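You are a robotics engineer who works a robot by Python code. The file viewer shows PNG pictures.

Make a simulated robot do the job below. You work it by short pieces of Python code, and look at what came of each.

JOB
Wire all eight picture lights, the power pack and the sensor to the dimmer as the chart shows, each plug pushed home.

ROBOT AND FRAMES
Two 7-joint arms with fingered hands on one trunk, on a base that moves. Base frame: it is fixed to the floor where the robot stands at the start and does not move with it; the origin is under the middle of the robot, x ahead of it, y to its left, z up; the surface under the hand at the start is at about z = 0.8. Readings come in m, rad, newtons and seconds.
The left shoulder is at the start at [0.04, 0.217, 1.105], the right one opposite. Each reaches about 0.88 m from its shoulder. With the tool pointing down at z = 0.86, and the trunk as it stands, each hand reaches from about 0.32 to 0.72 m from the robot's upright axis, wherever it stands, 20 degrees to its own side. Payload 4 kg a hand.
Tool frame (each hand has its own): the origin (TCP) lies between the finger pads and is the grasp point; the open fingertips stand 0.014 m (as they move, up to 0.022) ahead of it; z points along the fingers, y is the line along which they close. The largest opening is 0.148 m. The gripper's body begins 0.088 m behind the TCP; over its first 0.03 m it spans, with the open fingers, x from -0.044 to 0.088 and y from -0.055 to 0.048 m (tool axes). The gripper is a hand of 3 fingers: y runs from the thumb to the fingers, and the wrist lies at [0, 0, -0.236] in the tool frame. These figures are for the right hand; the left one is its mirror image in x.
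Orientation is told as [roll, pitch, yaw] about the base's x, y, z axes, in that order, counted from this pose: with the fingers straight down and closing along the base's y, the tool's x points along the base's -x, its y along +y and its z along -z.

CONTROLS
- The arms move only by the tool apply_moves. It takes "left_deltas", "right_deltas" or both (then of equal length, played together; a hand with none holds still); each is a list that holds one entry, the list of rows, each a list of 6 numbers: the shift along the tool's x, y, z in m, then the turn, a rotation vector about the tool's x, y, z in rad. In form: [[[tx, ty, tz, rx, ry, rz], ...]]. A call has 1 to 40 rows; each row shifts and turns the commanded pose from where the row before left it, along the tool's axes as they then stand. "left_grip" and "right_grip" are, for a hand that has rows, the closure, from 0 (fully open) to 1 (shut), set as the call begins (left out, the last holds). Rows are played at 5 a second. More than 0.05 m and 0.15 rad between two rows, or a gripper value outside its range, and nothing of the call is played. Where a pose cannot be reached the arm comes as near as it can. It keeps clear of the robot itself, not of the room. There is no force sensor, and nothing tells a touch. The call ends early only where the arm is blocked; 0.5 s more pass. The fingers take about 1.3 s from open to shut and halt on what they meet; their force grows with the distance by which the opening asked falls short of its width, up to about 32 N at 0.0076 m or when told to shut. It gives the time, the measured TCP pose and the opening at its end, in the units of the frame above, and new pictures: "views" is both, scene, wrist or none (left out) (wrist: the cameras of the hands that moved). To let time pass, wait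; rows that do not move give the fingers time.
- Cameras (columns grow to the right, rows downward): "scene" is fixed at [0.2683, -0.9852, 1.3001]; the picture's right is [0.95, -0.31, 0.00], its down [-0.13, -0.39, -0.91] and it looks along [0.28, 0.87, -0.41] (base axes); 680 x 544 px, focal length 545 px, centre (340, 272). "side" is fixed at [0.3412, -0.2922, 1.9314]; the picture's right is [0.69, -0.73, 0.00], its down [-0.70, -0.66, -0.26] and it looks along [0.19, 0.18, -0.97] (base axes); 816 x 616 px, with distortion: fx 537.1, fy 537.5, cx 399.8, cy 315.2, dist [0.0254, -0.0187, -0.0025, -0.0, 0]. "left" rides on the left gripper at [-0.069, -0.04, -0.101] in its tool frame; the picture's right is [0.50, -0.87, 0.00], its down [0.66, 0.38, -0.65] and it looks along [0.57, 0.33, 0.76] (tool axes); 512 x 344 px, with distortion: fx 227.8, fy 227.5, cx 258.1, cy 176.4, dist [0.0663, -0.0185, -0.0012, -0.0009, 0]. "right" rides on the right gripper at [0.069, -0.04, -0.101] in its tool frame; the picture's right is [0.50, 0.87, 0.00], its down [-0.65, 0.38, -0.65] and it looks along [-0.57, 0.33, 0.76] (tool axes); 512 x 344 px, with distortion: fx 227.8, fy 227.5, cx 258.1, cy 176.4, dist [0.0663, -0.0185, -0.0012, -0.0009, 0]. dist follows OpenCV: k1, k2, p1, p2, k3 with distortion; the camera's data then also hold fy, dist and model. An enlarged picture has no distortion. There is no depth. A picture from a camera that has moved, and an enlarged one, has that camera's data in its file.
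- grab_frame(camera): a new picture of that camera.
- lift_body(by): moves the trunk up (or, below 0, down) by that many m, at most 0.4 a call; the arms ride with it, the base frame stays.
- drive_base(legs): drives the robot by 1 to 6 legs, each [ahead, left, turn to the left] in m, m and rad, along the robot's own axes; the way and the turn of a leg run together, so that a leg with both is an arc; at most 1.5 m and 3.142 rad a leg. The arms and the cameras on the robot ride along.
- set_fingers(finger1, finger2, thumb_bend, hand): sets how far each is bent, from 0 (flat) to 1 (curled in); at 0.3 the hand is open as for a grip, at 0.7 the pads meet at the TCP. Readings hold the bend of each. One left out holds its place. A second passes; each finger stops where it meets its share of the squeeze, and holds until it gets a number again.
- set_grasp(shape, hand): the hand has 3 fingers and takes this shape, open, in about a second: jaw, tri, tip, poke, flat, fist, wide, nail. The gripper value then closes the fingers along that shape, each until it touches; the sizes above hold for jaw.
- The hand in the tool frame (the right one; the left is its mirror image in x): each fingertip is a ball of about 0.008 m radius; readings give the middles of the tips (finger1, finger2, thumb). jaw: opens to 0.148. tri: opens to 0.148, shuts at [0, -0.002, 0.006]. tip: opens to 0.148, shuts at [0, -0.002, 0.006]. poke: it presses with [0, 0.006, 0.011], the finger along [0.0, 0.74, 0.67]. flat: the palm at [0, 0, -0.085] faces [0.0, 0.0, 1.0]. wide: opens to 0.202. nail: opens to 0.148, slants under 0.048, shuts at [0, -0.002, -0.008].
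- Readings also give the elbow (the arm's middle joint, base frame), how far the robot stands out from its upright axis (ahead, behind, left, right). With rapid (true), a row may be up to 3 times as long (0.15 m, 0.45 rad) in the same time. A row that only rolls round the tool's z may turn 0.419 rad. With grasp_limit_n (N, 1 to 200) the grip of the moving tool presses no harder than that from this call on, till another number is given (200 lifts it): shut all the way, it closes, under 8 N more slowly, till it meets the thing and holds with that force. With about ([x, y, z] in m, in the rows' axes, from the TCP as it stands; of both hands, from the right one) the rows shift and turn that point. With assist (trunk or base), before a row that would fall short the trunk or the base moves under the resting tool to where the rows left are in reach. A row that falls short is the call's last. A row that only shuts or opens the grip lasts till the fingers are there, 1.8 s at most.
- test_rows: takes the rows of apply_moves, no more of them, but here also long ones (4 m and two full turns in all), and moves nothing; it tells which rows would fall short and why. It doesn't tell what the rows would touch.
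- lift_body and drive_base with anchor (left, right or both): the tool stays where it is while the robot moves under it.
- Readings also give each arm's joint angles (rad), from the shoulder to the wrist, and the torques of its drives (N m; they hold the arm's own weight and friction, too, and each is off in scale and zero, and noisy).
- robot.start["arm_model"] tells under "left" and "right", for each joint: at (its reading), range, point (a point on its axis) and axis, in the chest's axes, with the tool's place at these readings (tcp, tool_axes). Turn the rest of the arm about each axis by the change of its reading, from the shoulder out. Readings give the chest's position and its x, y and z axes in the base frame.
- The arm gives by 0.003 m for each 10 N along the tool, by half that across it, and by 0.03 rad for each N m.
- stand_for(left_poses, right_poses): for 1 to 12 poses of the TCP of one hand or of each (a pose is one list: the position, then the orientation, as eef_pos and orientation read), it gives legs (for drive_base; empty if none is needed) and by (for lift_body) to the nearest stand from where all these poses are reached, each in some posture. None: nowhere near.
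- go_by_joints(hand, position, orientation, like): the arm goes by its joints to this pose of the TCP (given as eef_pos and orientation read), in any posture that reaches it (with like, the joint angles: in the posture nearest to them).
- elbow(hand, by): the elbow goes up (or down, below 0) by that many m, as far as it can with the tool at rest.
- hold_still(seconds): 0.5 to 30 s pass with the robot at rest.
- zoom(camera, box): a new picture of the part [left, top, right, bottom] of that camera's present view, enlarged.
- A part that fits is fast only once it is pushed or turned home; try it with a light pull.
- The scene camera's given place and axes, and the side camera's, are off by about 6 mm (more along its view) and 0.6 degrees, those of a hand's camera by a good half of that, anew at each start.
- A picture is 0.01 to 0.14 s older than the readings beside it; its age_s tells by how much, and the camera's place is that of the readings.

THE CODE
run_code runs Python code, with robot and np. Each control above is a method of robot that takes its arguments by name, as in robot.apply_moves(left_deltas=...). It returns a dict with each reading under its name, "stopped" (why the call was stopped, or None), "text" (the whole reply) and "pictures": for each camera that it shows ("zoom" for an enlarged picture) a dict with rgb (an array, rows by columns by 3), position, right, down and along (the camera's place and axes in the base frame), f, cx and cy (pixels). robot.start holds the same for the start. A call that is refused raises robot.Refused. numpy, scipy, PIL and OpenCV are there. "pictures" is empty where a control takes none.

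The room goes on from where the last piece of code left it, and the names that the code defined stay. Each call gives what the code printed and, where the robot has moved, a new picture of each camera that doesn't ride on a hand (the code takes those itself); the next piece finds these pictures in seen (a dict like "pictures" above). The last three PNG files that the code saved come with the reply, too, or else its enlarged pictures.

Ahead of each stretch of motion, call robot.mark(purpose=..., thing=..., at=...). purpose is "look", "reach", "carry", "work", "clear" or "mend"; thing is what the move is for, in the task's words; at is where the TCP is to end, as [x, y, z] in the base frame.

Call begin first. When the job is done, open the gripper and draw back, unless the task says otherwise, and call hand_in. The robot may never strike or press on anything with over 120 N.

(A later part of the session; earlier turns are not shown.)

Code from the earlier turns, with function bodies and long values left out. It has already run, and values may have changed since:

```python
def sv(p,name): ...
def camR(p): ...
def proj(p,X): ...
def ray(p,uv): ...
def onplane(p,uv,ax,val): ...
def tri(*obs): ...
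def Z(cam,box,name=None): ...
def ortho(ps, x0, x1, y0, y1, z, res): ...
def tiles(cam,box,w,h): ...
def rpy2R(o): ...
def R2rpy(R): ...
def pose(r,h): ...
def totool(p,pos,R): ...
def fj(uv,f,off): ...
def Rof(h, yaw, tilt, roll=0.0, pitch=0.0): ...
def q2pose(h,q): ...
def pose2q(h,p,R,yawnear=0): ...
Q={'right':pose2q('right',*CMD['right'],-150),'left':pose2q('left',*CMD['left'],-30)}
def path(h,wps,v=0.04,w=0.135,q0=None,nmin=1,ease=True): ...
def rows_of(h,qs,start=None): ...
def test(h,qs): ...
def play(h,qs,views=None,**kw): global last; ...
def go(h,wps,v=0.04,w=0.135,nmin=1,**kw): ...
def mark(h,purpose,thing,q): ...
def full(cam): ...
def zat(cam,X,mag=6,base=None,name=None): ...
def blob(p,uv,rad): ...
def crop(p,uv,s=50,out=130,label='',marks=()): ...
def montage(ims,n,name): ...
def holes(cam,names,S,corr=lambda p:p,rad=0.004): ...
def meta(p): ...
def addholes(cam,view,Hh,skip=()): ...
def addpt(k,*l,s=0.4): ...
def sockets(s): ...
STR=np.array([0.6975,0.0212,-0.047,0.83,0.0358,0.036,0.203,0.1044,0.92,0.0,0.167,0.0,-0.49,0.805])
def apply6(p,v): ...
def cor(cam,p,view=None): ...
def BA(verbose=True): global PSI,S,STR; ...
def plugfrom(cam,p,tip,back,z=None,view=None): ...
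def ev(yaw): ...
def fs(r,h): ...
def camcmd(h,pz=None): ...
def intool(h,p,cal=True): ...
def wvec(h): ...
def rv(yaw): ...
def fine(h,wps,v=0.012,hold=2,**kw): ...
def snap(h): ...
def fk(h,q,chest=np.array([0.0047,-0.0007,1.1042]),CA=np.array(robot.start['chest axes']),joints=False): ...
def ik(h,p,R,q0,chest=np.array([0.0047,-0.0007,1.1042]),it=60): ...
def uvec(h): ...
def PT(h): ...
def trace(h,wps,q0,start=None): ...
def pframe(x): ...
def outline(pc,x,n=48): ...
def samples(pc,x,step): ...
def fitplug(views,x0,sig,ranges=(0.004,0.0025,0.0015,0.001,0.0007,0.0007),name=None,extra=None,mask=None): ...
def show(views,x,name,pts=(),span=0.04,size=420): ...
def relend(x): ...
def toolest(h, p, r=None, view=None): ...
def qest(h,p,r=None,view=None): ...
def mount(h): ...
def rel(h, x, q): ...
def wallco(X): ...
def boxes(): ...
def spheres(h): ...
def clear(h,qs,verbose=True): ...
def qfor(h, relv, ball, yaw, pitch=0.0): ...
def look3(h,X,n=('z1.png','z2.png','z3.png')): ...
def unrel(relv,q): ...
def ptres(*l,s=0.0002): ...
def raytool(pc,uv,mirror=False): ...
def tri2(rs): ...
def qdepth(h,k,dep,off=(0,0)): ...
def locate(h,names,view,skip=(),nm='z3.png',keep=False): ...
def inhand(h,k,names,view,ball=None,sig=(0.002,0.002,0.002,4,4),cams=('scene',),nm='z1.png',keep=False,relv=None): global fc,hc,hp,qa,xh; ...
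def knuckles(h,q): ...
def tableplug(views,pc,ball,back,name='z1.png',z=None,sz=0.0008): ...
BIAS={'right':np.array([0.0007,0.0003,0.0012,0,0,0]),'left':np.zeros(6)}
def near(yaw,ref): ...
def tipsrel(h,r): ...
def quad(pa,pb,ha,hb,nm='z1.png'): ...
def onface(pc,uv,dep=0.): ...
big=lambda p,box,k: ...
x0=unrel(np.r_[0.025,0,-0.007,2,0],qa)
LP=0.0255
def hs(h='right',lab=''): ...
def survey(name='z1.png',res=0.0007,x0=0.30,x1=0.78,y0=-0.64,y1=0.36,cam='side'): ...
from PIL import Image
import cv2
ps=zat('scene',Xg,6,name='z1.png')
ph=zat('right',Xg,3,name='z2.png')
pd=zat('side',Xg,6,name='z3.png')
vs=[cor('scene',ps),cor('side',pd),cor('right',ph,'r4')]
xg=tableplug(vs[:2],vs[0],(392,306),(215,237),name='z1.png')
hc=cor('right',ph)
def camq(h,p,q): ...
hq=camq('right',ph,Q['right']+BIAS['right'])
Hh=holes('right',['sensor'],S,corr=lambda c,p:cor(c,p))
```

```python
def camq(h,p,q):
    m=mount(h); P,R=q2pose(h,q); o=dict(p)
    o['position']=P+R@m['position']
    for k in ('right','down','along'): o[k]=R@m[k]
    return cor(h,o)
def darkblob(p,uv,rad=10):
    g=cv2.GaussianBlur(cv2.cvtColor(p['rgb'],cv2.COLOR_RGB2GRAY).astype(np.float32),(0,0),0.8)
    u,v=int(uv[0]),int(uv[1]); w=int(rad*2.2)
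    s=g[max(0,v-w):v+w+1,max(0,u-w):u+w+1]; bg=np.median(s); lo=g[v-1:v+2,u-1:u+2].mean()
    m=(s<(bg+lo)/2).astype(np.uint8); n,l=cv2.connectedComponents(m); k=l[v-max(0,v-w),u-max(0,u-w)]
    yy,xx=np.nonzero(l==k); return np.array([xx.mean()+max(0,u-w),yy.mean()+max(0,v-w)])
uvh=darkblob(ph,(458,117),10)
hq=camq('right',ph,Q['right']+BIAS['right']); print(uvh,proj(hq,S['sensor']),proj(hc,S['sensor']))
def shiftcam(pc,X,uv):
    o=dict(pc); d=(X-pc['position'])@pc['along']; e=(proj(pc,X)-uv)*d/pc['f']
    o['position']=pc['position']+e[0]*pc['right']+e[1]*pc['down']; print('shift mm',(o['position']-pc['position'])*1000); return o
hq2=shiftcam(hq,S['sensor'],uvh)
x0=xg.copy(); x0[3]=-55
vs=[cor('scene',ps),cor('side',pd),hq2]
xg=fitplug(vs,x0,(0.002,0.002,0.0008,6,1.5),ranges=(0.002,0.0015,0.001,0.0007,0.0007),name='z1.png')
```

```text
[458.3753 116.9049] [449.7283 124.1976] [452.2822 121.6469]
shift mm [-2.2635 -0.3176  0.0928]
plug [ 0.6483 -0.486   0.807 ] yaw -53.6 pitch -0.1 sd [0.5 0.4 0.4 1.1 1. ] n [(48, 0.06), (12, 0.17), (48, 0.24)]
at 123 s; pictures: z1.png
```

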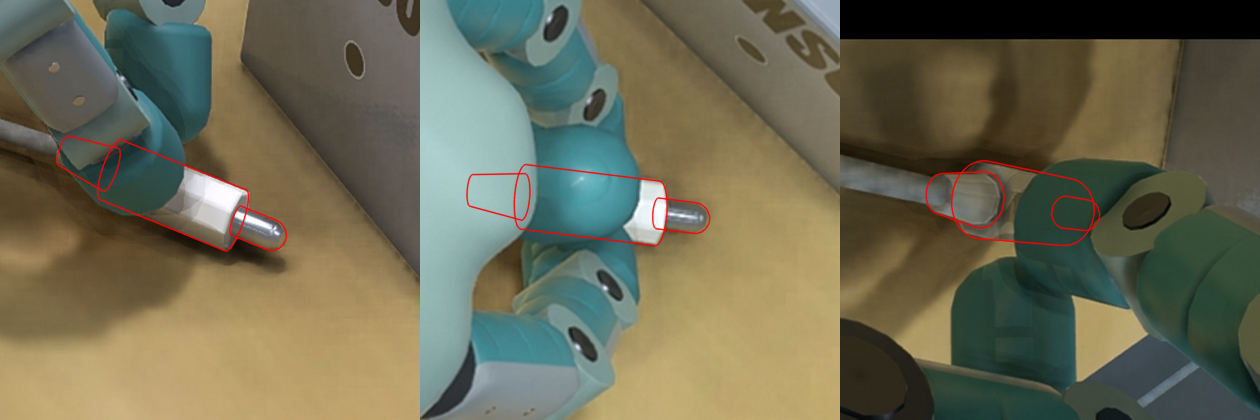

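```python
h='right'
qg=np.r_[xg[:2]-LP*ev(xg[3])[:2]+[0.0006,-0.0005],0.8085,360+xg[3],42,0]
print(qg); clear(h,[qg])
mark(h,'mend','plug of the sensor cable',qg)
r=robot.set_fingers(finger1=0.635,finger2=0.635,hand=h); print(r['right_fingertips'],r['right_bend'])
r=fine(h,[qg],v=0.008,hold=2,grasp_limit_n=6)
print(pose2q(h,*pose(r,h),314))
def three(X,tag=''):
    a=zat('scene',X,6); b=zat(h,X,4); c=zat('side',X,6); return a,b,c
def grid(ps,X,name,span=0.03,size=420,cams=None):
    ims=[]
    for p in ps:
        uv=proj(p,X); sc=size/2/(span*p['f']/((X-p['position'])@p['along']))
        M=np.array([[sc,0,size/2-sc*uv[0]],[0,sc,size/2-sc*uv[1]]]); ims.append(cv2.warpAffine(np.ascontiguousarray(p['rgb']),M,(size,size),flags=cv2.INTER_CUBIC))
    return ims
Xg=qg[:3].copy()
v0=three(Xg); vc=[cor('scene',v0[0]),cor('right',v0[1]),cor('side',v0[2])]
Image.fromarray(np.hstack(grid(vc,Xg,None,span=0.035,size=500))).save('z1.png')
```

```text
[  0.6338  -0.466    0.8085 306.4192  42.       0.    ]
clear [('pip1', 'sensor', -1), ('thumbk', 'table', 7), ('cam', 'dimmer', 32), ('thumb', 'sensor', 38)]
[[0.0175, 0.0102, 0.0062], [-0.0184, 0.0105, 0.006], [-0.0001, 0.0292, -0.0392]] [0.63, 0.63, 1.0]
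t 125.4 rows 4 stopped None err mm [-1.2  1.1  0.5] mrad [ 6. -2.  6.] q [ 1.67  0.79 -2.13  1.5  -2.67  1.45 -1.63] tips [[0.0175, 0.0102, 0.0062], [-0.0184, 0.0105, 0.006], [0.0004, 0.0281, -0.0374]] [0.63, 0.63, 1.0]
[  0.6326  -0.4649   0.8089 306.7606  41.7686   0.2865]
at 126 s; pictures: scene, side, z1.png
```

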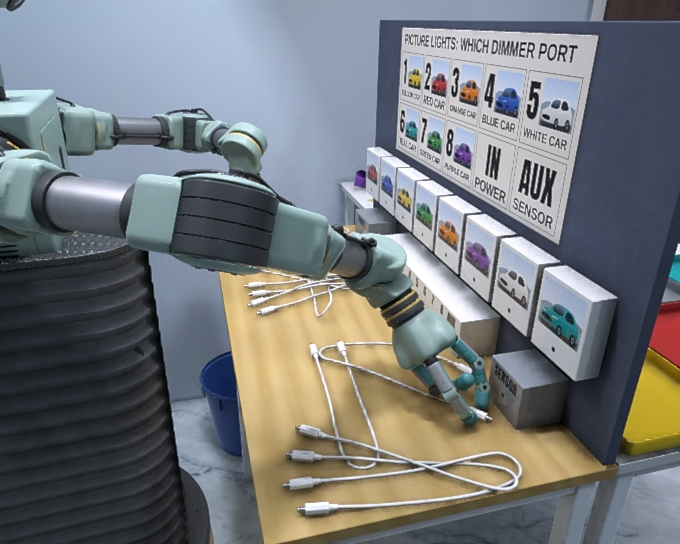

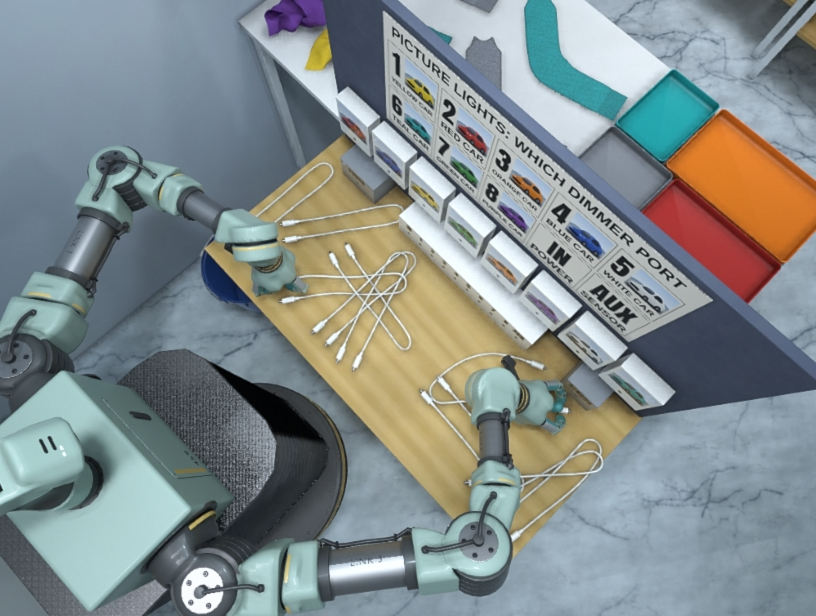

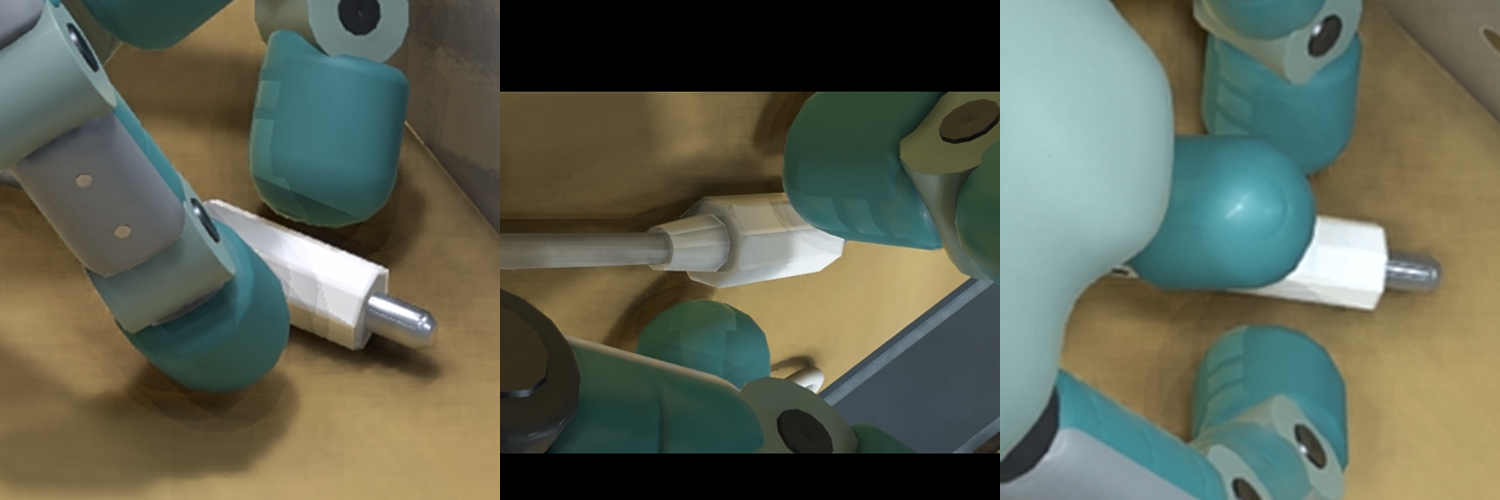

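```python
r=robot.set_fingers(finger1=0.70,finger2=0.70,hand=h); print(r['right_fingertips'],r['right_bend'],r['right_finger_gap'])
v1=three(Xg); vc1=[cor('scene',v1[0]),cor('right',v1[1]),cor('side',v1[2])]
Image.fromarray(np.hstack(grid(vc1,Xg,None,span=0.035,size=500))).save('z1.png')
print(r['left_fingertips'],r['left_finger_gap'])
```

```text
[[0.0138, 0.0081, 0.0066], [-0.0128, 0.0081, 0.0065], [-0.0002, 0.0279, -0.0389]] [0.66, 0.66, 1.0] 0.0365
[[-0.0115, 0.0063, -0.0078], [0.0123, 0.0072, -0.0094], [-0.0002, -0.0149, -0.0087]] 0.0132
at 127 s; pictures: scene, side, z1.png
```

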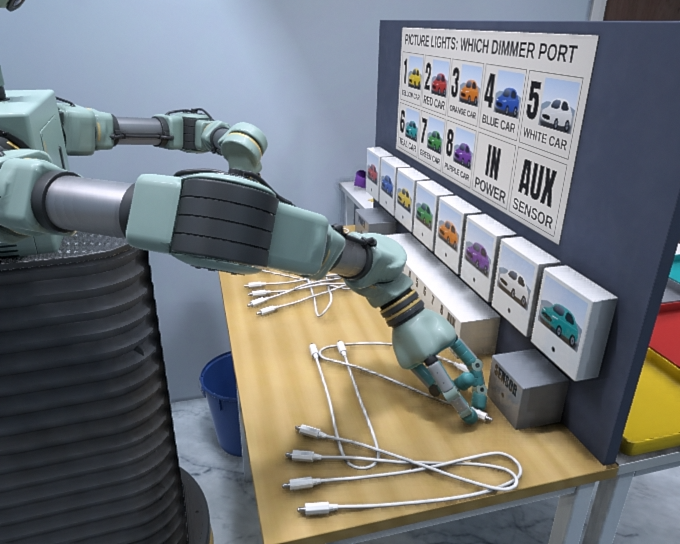

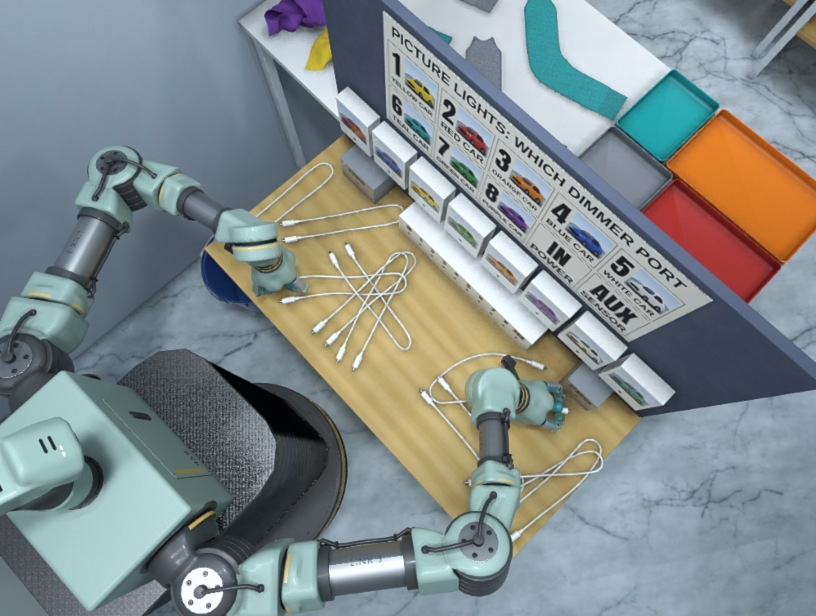

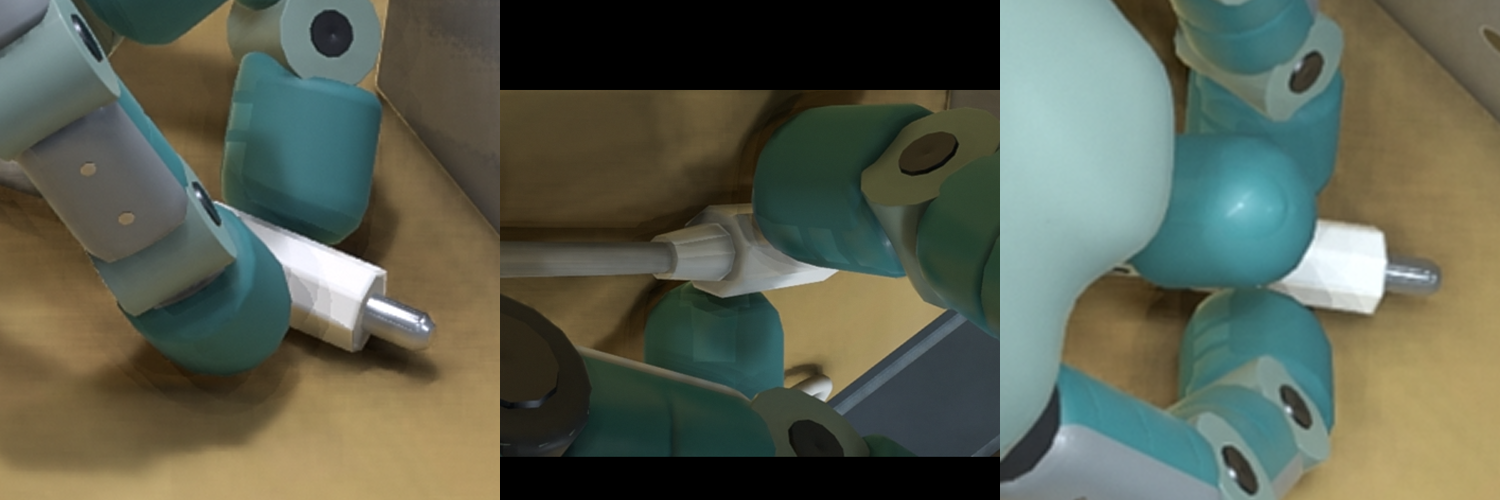

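```python
def overlay(ps,X,pts,rad,span=0.035,size=500,xplug=None):
    ims=[]
    for p in ps:
        uv=proj(p,X); sc=size/2/(span*p['f']/((X-p['position'])@p['along']))
        M=np.array([[sc,0,size/2-sc*uv[0]],[0,sc,size/2-sc*uv[1]]]); im=cv2.warpAffine(np.ascontiguousarray(p['rgb']),M,(size,size),flags=cv2.INTER_CUBIC)
        for P in pts:
            u=M@np.r_[proj(p,P),1]; rr=rad*p['f']/((P-p['position'])@p['along'])*sc
            cv2.circle(im,(int(u[0]*8),int(u[1]*8)),int(rr*8),(255,255,0),1,cv2.LINE_AA,3); cv2.circle(im,(int(u[0]),int(u[1])),2,(255,255,0),-1)
        if xplug is not None:
            for k,o in outline(p,xplug).items():
                o=np.asarray(o[0] if isinstance(o,tuple) else o); cv2.polylines(im,[((np.c_[o,np.ones(len(o))]@M.T)*8).astype(np.int32)],True,(255,0,0),1,cv2.LINE_AA,3)
        ims.append(im)
    return ims
P_,R_=pose(r,h); tips=[P_+R_@np.array(t) for t in r['right_fingertips']]
print(np.array(tips))
Image.fromarray(np.hstack(overlay(vc1,Xg,tips,0.008,xplug=xg))).save('z1.png')
t0=[P_+R_@np.array(t) for t in [[0.0175, 0.0102, 0.0062], [-0.0184, 0.0105, 0.006]]]
Image.fromarray(np.hstack(overlay(vc,Xg,t0,0.008,xplug=xg))).save('z2.png')
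```

```text
[[ 0.6444 -0.4577  0.8103]
 [ 0.623  -0.4736  0.8103]
 [ 0.6237 -0.4537  0.8574]]
Traceback (most recent call last):
  File "code93", line 17, in <module>
    Image.fromarray(np.hstack(overlay(vc1,Xg,tips,0.008,xplug=xg))).save('z1.png')
                              ~~~~~~~^^^^^^^^^^^^^^^^^^^^^^^^^^^^
  File "code93", line 12, in overlay
    o=np.asarray(o[0] if isinstance(o,tuple) else o); cv2.polylines(im,[((np.c_[o,np.ones(len(o))]@M.T)*8).astype(np.int32)],True,(255,0,0),1,cv2.LINE_AA,3)
                                                                          ~~~~~~~~~~~~~~~~~~~~~~~~^~~~
ValueError: matmul: Input operand 1 has a mismatch in its core dimension 0, with gufunc signature (n?,k),(k,m?)->(n?,m?) (size 3 is different from 4)
at 127 s; pictures: none, as the robot has not moved
```

```python
o_=outline(vc1[0],xg); print({k:(type(v),np.shape(v[0]) if isinstance(v,tuple) else np.shape(v)) for k,v in o_.items()})
Image.fromarray(np.hstack(overlay(vc1,Xg,tips,0.008))).save('z1.png')
t0=[P_+R_@np.array(t) for t in [[0.0175, 0.0102, 0.0062], [-0.0184, 0.0105, 0.006]]]
Image.fromarray(np.hstack(overlay(vc,Xg,t0,0.008))).save('z2.png')
```

```text
{'body': (<class 'tuple'>, (50, 3)), 'rel': (<class 'tuple'>, (50, 3)), 'pin': (<class 'tuple'>, (60, 3))}
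at 127 s; pictures: z1.png, z2.png
```

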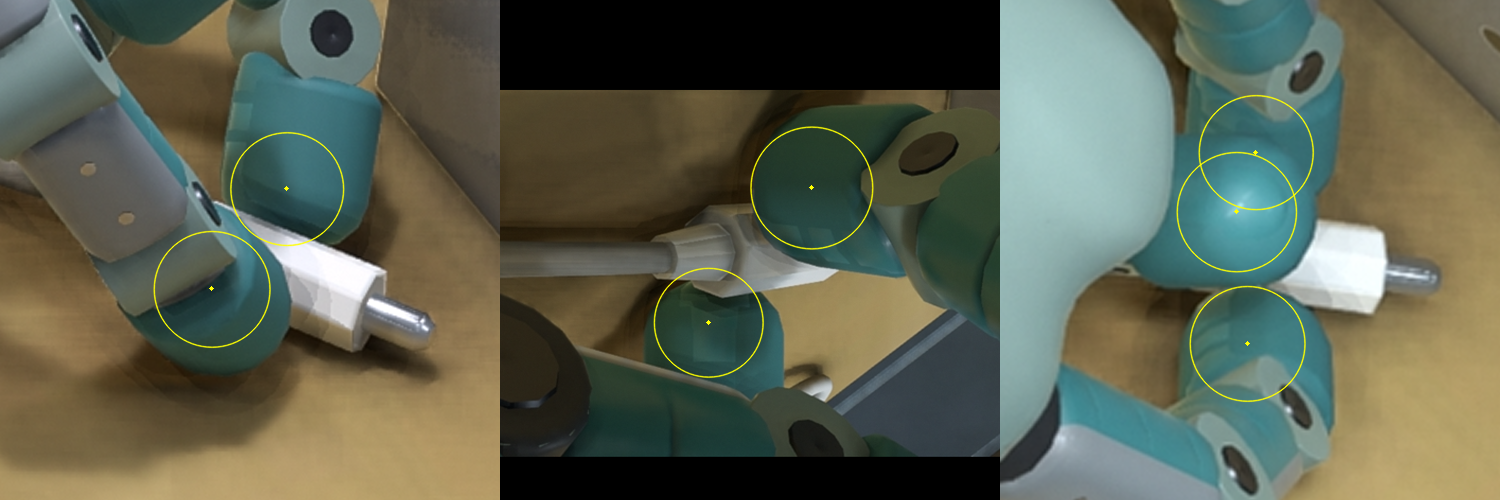

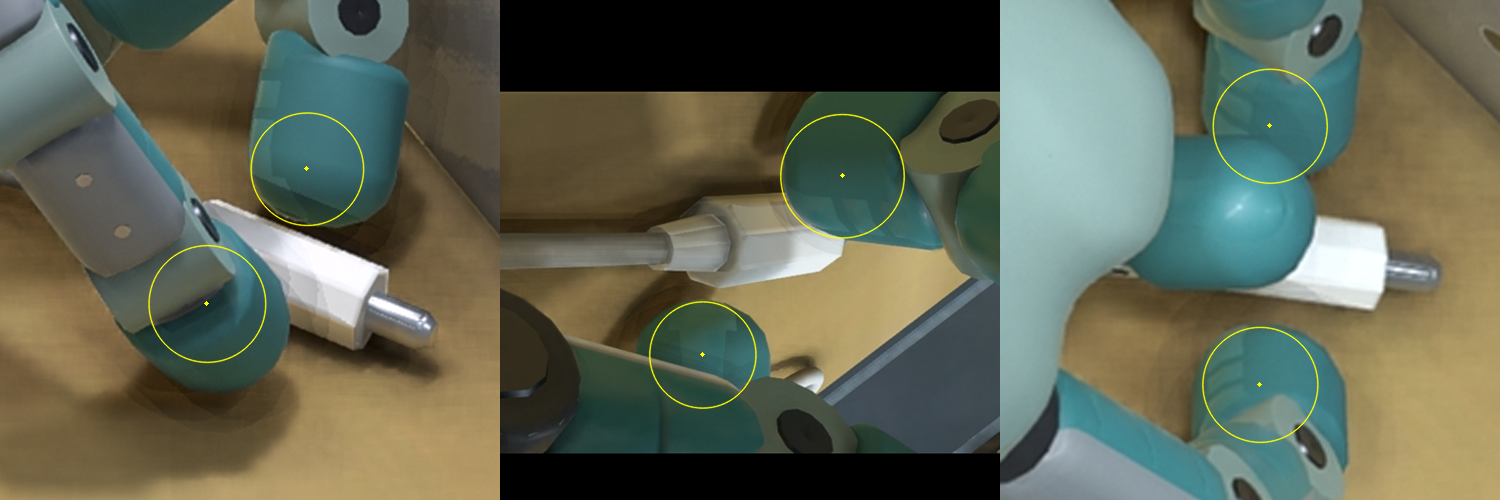

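```python
q=Q[h].copy(); q[2]+=0.008
mark(h,'carry','plug of the sensor cable',q)
r=play(h,np.array([q-[0,0,0.004,0,0,0],q]))
print(r['right_fingertips'],r['right_bend'])
X2=Xg+[0,0,0.008]
v2=three(X2); vc2=[cor('scene',v2[0]),cor('right',v2[1]),cor('side',v2[2])]
P_,R_=pose(r,h); tips=[P_+R_@np.array(t) for t in r['right_fingertips'][:2]]; print(np.array(tips))
Image.fromarray(np.hstack(overlay(vc2,X2,tips,0.008))).save('z1.png')
```

```text
t 128.3 rows 2 stopped None err mm [-0.5  0.7  1. ] mrad [ 5. -0.  5.] q [ 1.68  0.8  -2.13  1.51 -2.66  1.46 -1.65] tips [[0.0074, 0.0054, 0.0073], [-0.0149, 0.0055, 0.0079], [0.0001, 0.0274, -0.0381]] [0.68, 0.65, 1.0]
[[0.0074, 0.0054, 0.0073], [-0.0149, 0.0055, 0.0079], [0.0001, 0.0274, -0.0381]] [0.68, 0.65, 1.0]
[[ 0.639  -0.4605  0.8153]
 [ 0.6214 -0.4742  0.8148]]
at 128 s; pictures: scene, side, z1.png
```

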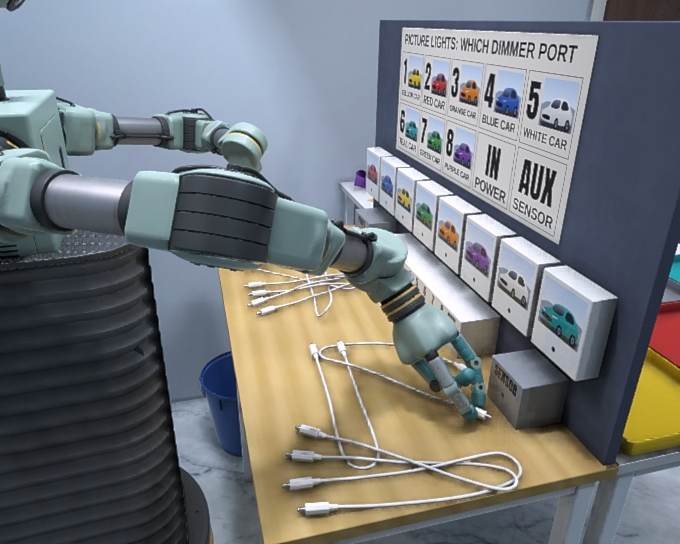

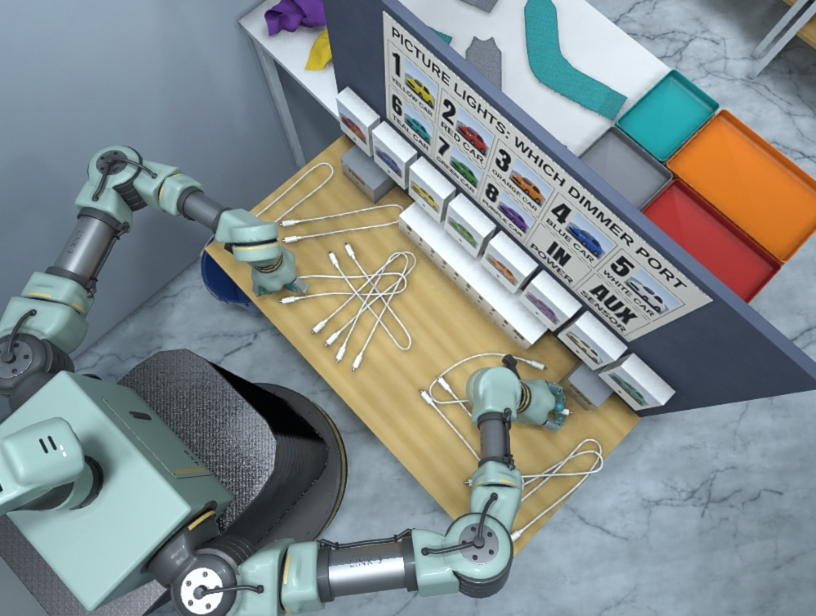

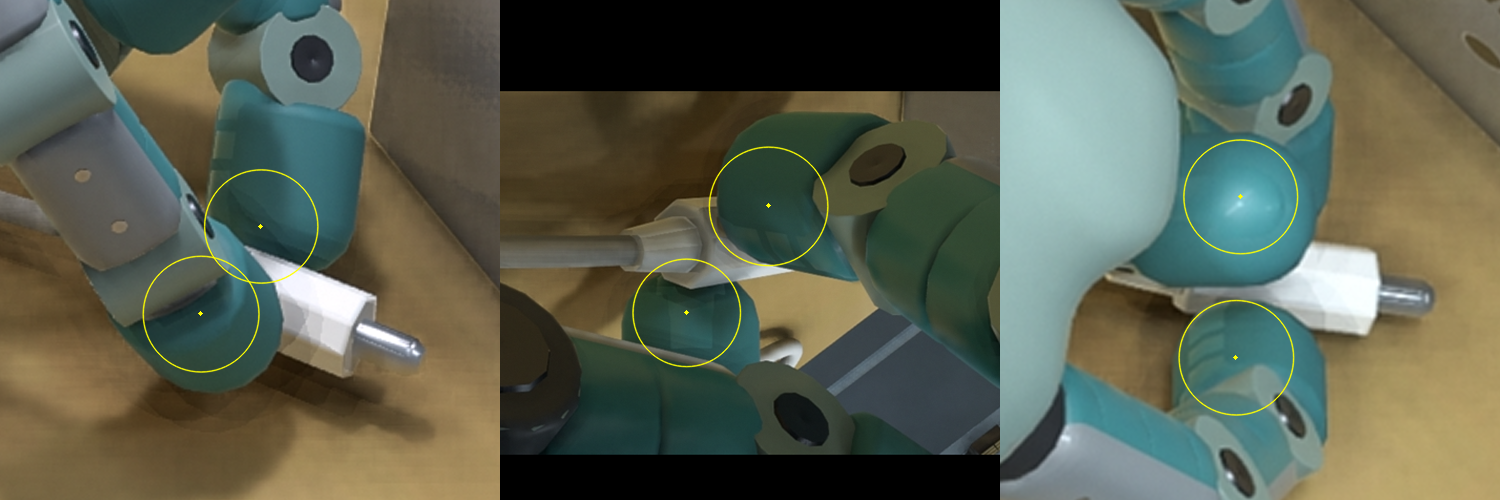

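```python
x0=xg.copy(); x0[:3]+=[-0.003,-0.001,0.005]
x2=fitplug(vc2,x0,(0.003,0.003,0.003,5,5),ranges=(0.002,0.0015,0.001,0.0007,0.0007),name='z1.png')
o,G=pframe(x2)
for t in tips: print('tip in plug frame mm',G.T@(t-x2[:3])*1000)
o,G=pframe(xg)
for t in ([0.6444,-0.4577,0.8103],[0.623,-0.4736,0.8103]): print('before',G.T@(np.array(t)-xg[:3])*1000)
```

```text
plug [ 0.6458 -0.4878  0.8121] yaw -53.9 pitch -0.9 sd [0.4 0.4 0.5 1.1 1.1] n [(33, 0.09), (40, 0.17), (26, 0.2)]
tip in plug frame mm [-26.0126  10.5083   3.6097]
tip in plug frame mm [-25.3058 -11.7841   3.1509]
before [-25.1099  13.6488   3.3068]
before [-25.0202 -13.0113   3.3067]
at 128 s; pictures: z1.png
```

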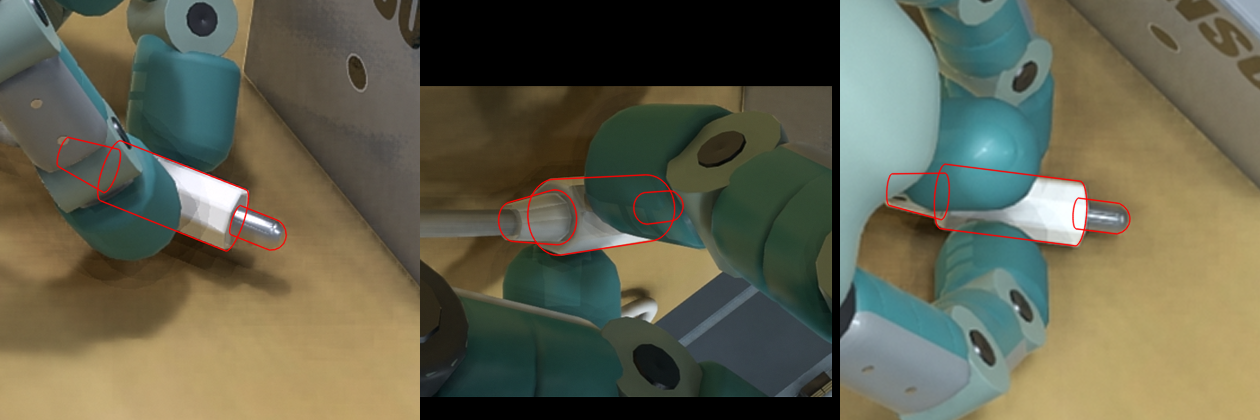

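```python
relv=rel(h,x2,Q[h]); print(relv)
qp=qfor(h,relv,S['sensor']-0.012*ev(PSI),PSI); qp[3]=near(qp[3],357); print(qp)
mid=(Q[h]+qp)/2; mid[2]=qp[2]-0.004; mid[:2]-=0.004*ev(PSI)[:2]
qs=path(h,[mid,qp],v=0.02,w=0.1); qs=np.vstack([qs,qs[-1:]]); print(len(qs)); clear(h,qs)
mark(h,'carry','plug of the sensor cable',qp)
r=play(h,qs)
def meas(x0,sig=(0.003,0.003,0.003,6,6),cams=('scene','hand','side'),nm='z1.png',rng=(0.003,0.002,0.0015,0.001,0.0007,0.0007),sock=None):
    global vv
    Xc=x0[:3]-0.015*pframe(x0)[1][:,0]
    vv=[cor(h,zat(h,Xc,3)) if c=='hand' else cor(c,zat(c,Xc,6)) for c in cams]
    x=fitplug(vv,x0,sig,ranges=rng)
    show(vv,x,nm,pts=[S[sock]] if sock else (),span=0.035,size=480)
    P_,R_=pose(r,h); o,G=pframe(x)
    print('tips in plug frame',[np.round(G.T@(P_+R_@np.array(t)-x[:3])*1000,1) for t in r[h+'_fingertips'][:2]])
    if sock: print('ball rel socket mm (depth,left,up)',np.round(np.array([ev(PSI),ev(PSI+90),[0,0,1]])@(x[:3]-S[sock])*1000,1),'yaw err',round(x[3]-PSI,1),'pitch',round(x[4],1))
    return x
x0=unrel(relv,Q[h]); x0[3]=near(x0[3],0)
x3=meas(x0,sock='sensor')
```

```text
[ 0.0246 -0.0032 -0.0044 -0.3317 -0.8861]
[  0.6373  -0.4653   0.8354 357.3361  41.1139   0.    ]
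12
clear [('pip1', 'sensor', 1), ('thumbk', 'table', 16), ('cam', 'dimmer', 37), ('pip-1', 'sensor', 39)]
t 132.1 rows 12 stopped None err mm [-0.3  0.1  0.8] mrad [-1. -3. -1.] q [ 1.74  1.12 -2.14  1.58 -2.26  0.67 -2.43] tips [[0.0073, 0.0041, 0.0057], [-0.0126, 0.006, 0.007], [0.0003, 0.0272, -0.0429]] [0.7, 0.66, 1.0]
plug [ 0.6605 -0.4693  0.8309] yaw -1.7 pitch -2.1 sd [1.1 1.6 1.4 2.6 2.4] n [(30, 0.22), (2, 0.16), (2, 0.26)]
tips in plug frame [array([-25.8,  10.7,   4.4]), array([-23.9,  -9.3,   4.7])]
ball rel socket mm (depth,left,up) [-13.2   0.4   0.4] yaw err 1.3 pitch -2.1
at 132 s; pictures: scene, side, z1.png
```

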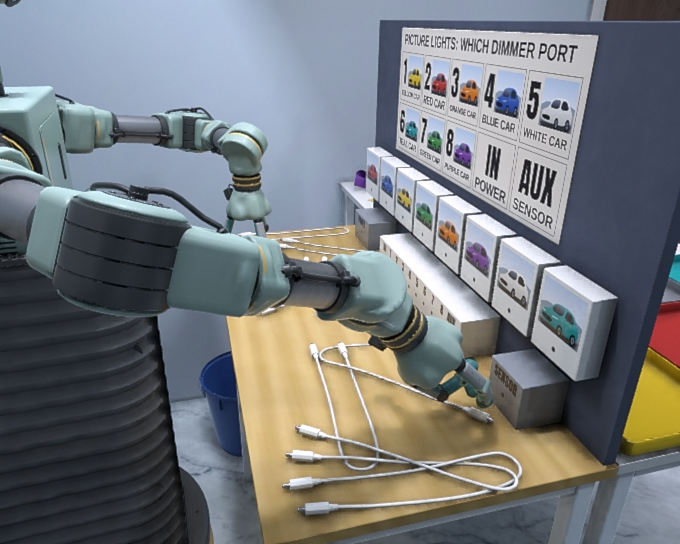

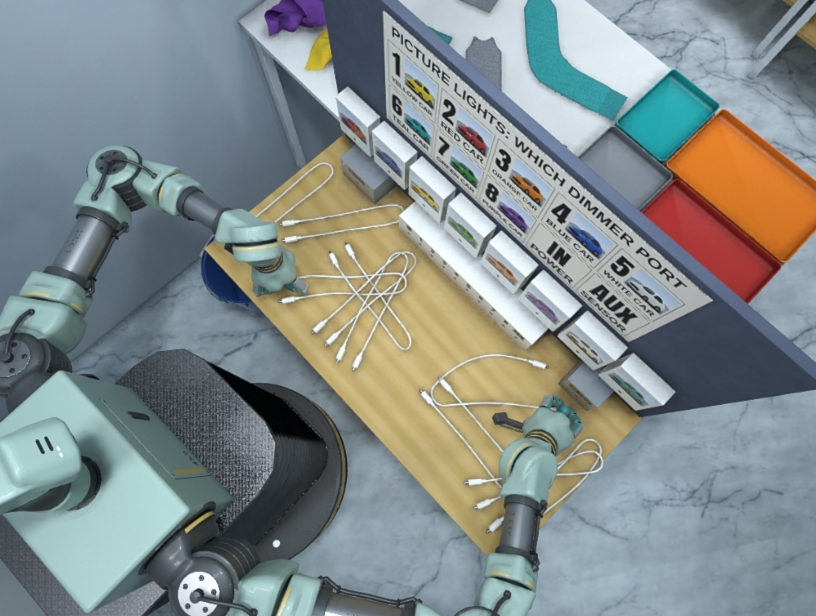

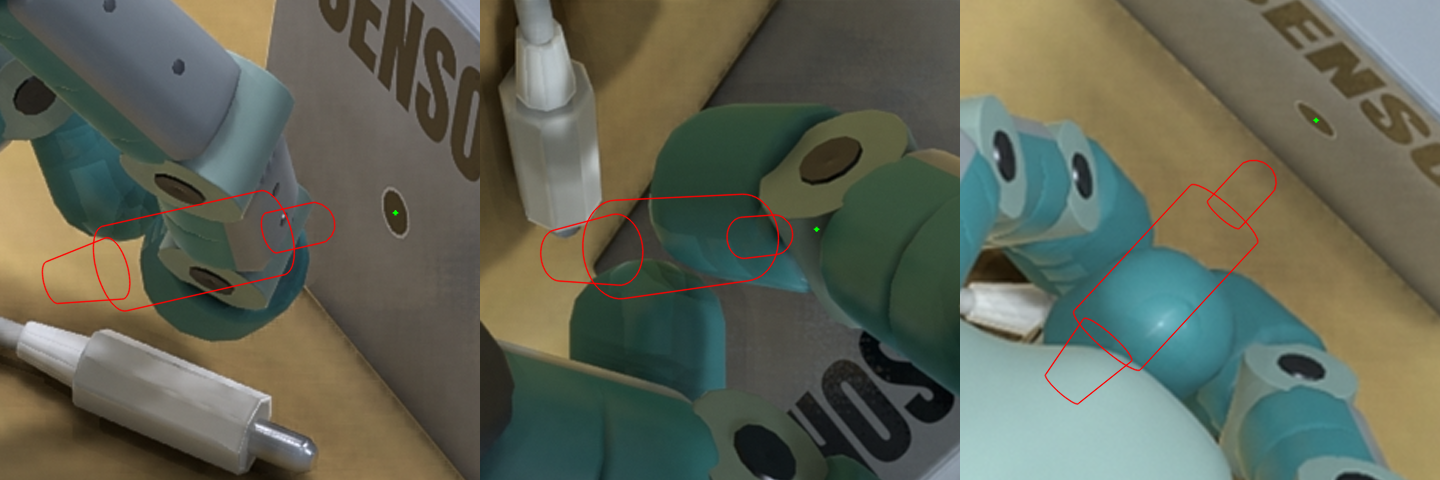

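```python
XL=np.array([0.436,0.140,0.835])
a=zat('scene',XL,6,name='z1.png'); b=zat('left',XL,4,name='z2.png')
print(r['left_fingertips'],r['left_bend'],r['left_finger_gap'],r['left_eef_pos'])
```

```text
[[-0.0115, 0.0063, -0.0078], [0.0123, 0.0072, -0.0094], [-0.0002, -0.0149, -0.0087]] [0.73, 0.72, 0.59] 0.0132 [0.4339, 0.1381, 0.8273]
at 132 s; pictures: z1.png, z2.png
```

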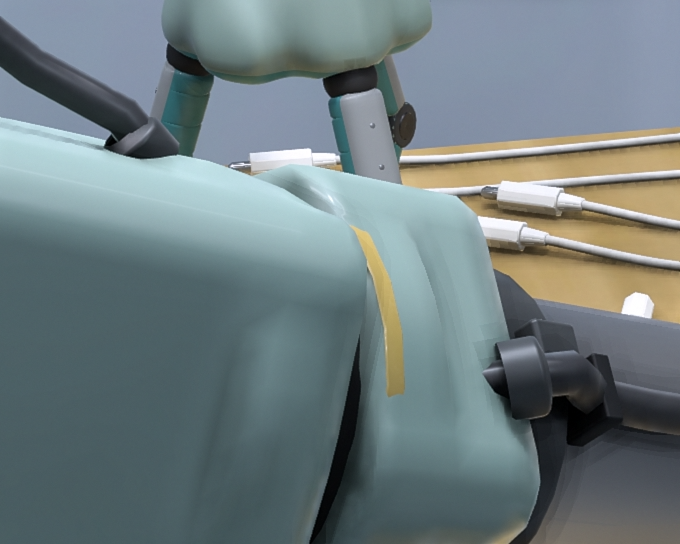

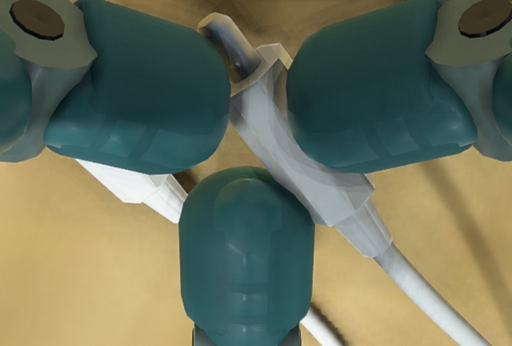

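```python
h='left'
q=Q[h].copy(); q[2]-=0.018
mark(h,'carry','plug of a white cable',q)
r=fine(h,[q],v=0.02,hold=0)
ims=[]
box=[200,130,320,210]
ims.append(robot.zoom(camera='left',box=box)['pictures']['zoom']['rgb'])
for F in (12,32):
    r=play(h,np.array([q,q]),left_grip=1.0,grasp_limit_n=F); print(F,r['left_finger_gap'])
    ims.append(robot.zoom(camera='left',box=box)['pictures']['zoom']['rgb'])
Image.fromarray(np.hstack(ims)).save('z1.png')
```

```text
t 132.9 rows 1 stopped None err mm [ 0.5 -0.1  0.3] mrad [ 2. -4. -1.] q [ 1.34  0.62 -1.47  2.01 -2.42  1.98  1.57] tips [[-0.0109, 0.0053, -0.008], [0.0123, 0.0072, -0.0094], [-0.0002, -0.0149, -0.0087]] [0.73, 0.72, 0.6]
t 134.2 rows 2 stopped None err mm [ 0.5 -0.2  0.3] mrad [ 3. -3. -1.] q [ 1.34  0.62 -1.47  2.01 -2.42  1.98  1.57] tips [[-0.0109, 0.0046, -0.0107], [0.011, 0.0071, -0.0096], [0.0001, -0.0145, -0.0079]] [0.74, 0.73, 0.6]
12 0.0115
t 135.3 rows 2 stopped None err mm [ 0.5 -0.2  0.3] mrad [ 2. -4. -1.] q [ 1.34  0.62 -1.47  2.01 -2.42  1.98  1.57] tips [[0.0075, -0.0072, -0.025], [0.0007, 0.0045, -0.0123], [-0.0003, -0.0054, -0.0113]] [0.87, 0.77, 0.89]
32 0.0001
at 135 s; pictures: scene, side, z1.png
```

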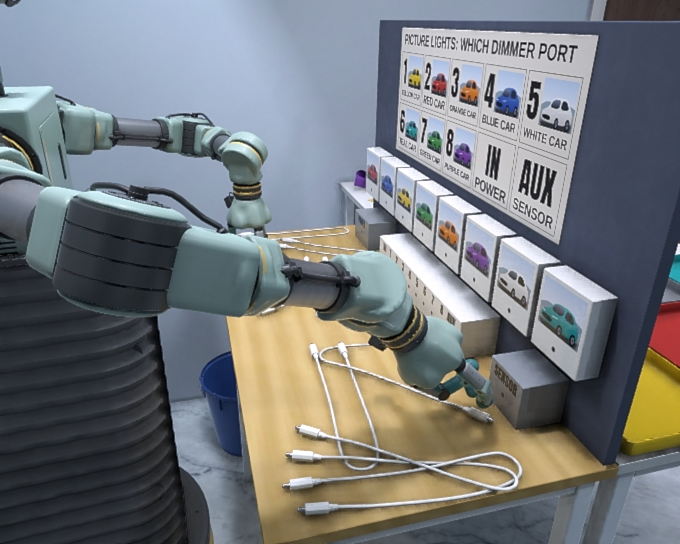

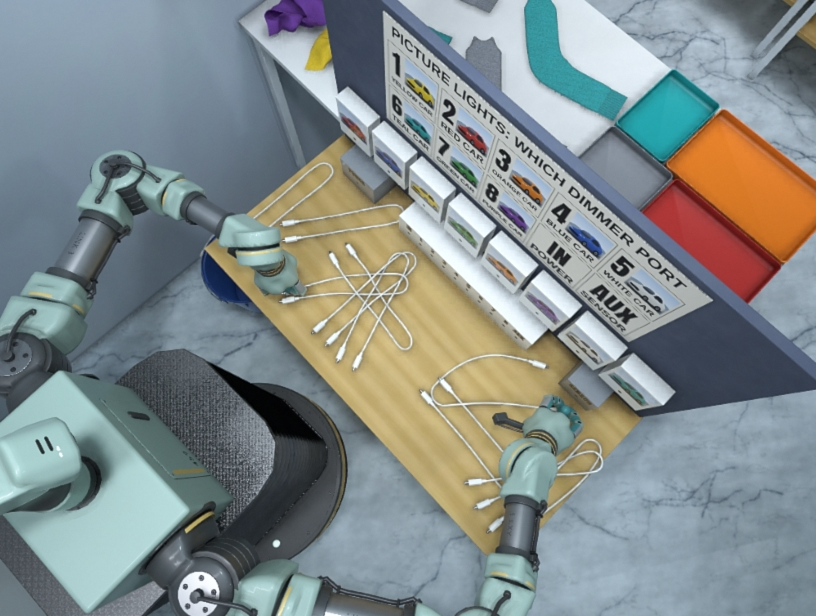

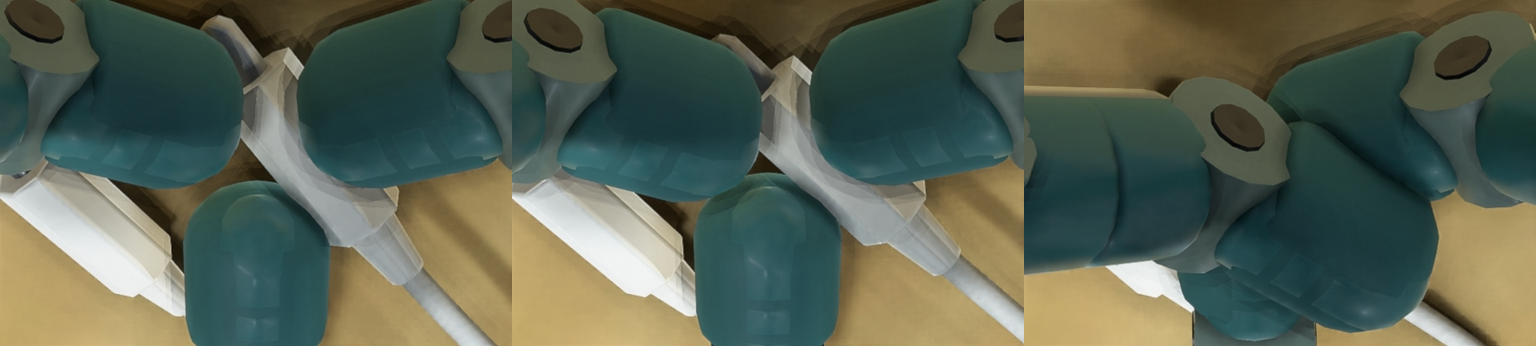

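```python
q=Q[h].copy(); q[2]=0.835
mark(h,'mend','plug of a white cable',q)
r=go(h,[q],v=0.012,left_grip=0.7,grasp_limit_n=10)
r=robot.set_grasp(shape='jaw',hand=h); print(r['left_fingertips'],r['left_bend'])
pl=zat('left',np.array([0.44,0.135,0.807]),2,name='z1.png'); pd=zat('side',np.array([0.44,0.135,0.807]),6,name='z2.png')
```

```text
t 136.9 rows 5 stopped None err mm [-1.6  2.2  2.2] mrad [ 2. -4. -1.] q [ 1.4   0.62 -1.45  2.03 -2.37  2.03  1.56] tips [[-0.0256, 0.0148, -0.0083], [0.0262, 0.0144, -0.0077], [0.0001, -0.0295, -0.0075]] [0.62, 0.62, 0.51]
[[-0.0697, 0.0403, 0.0056], [0.0692, 0.0405, 0.0059], [-0.0001, -0.0796, 0.0061]] [0.31, 0.31, 0.32]
at 138 s; pictures: scene, side, z1.png, z2.png
```

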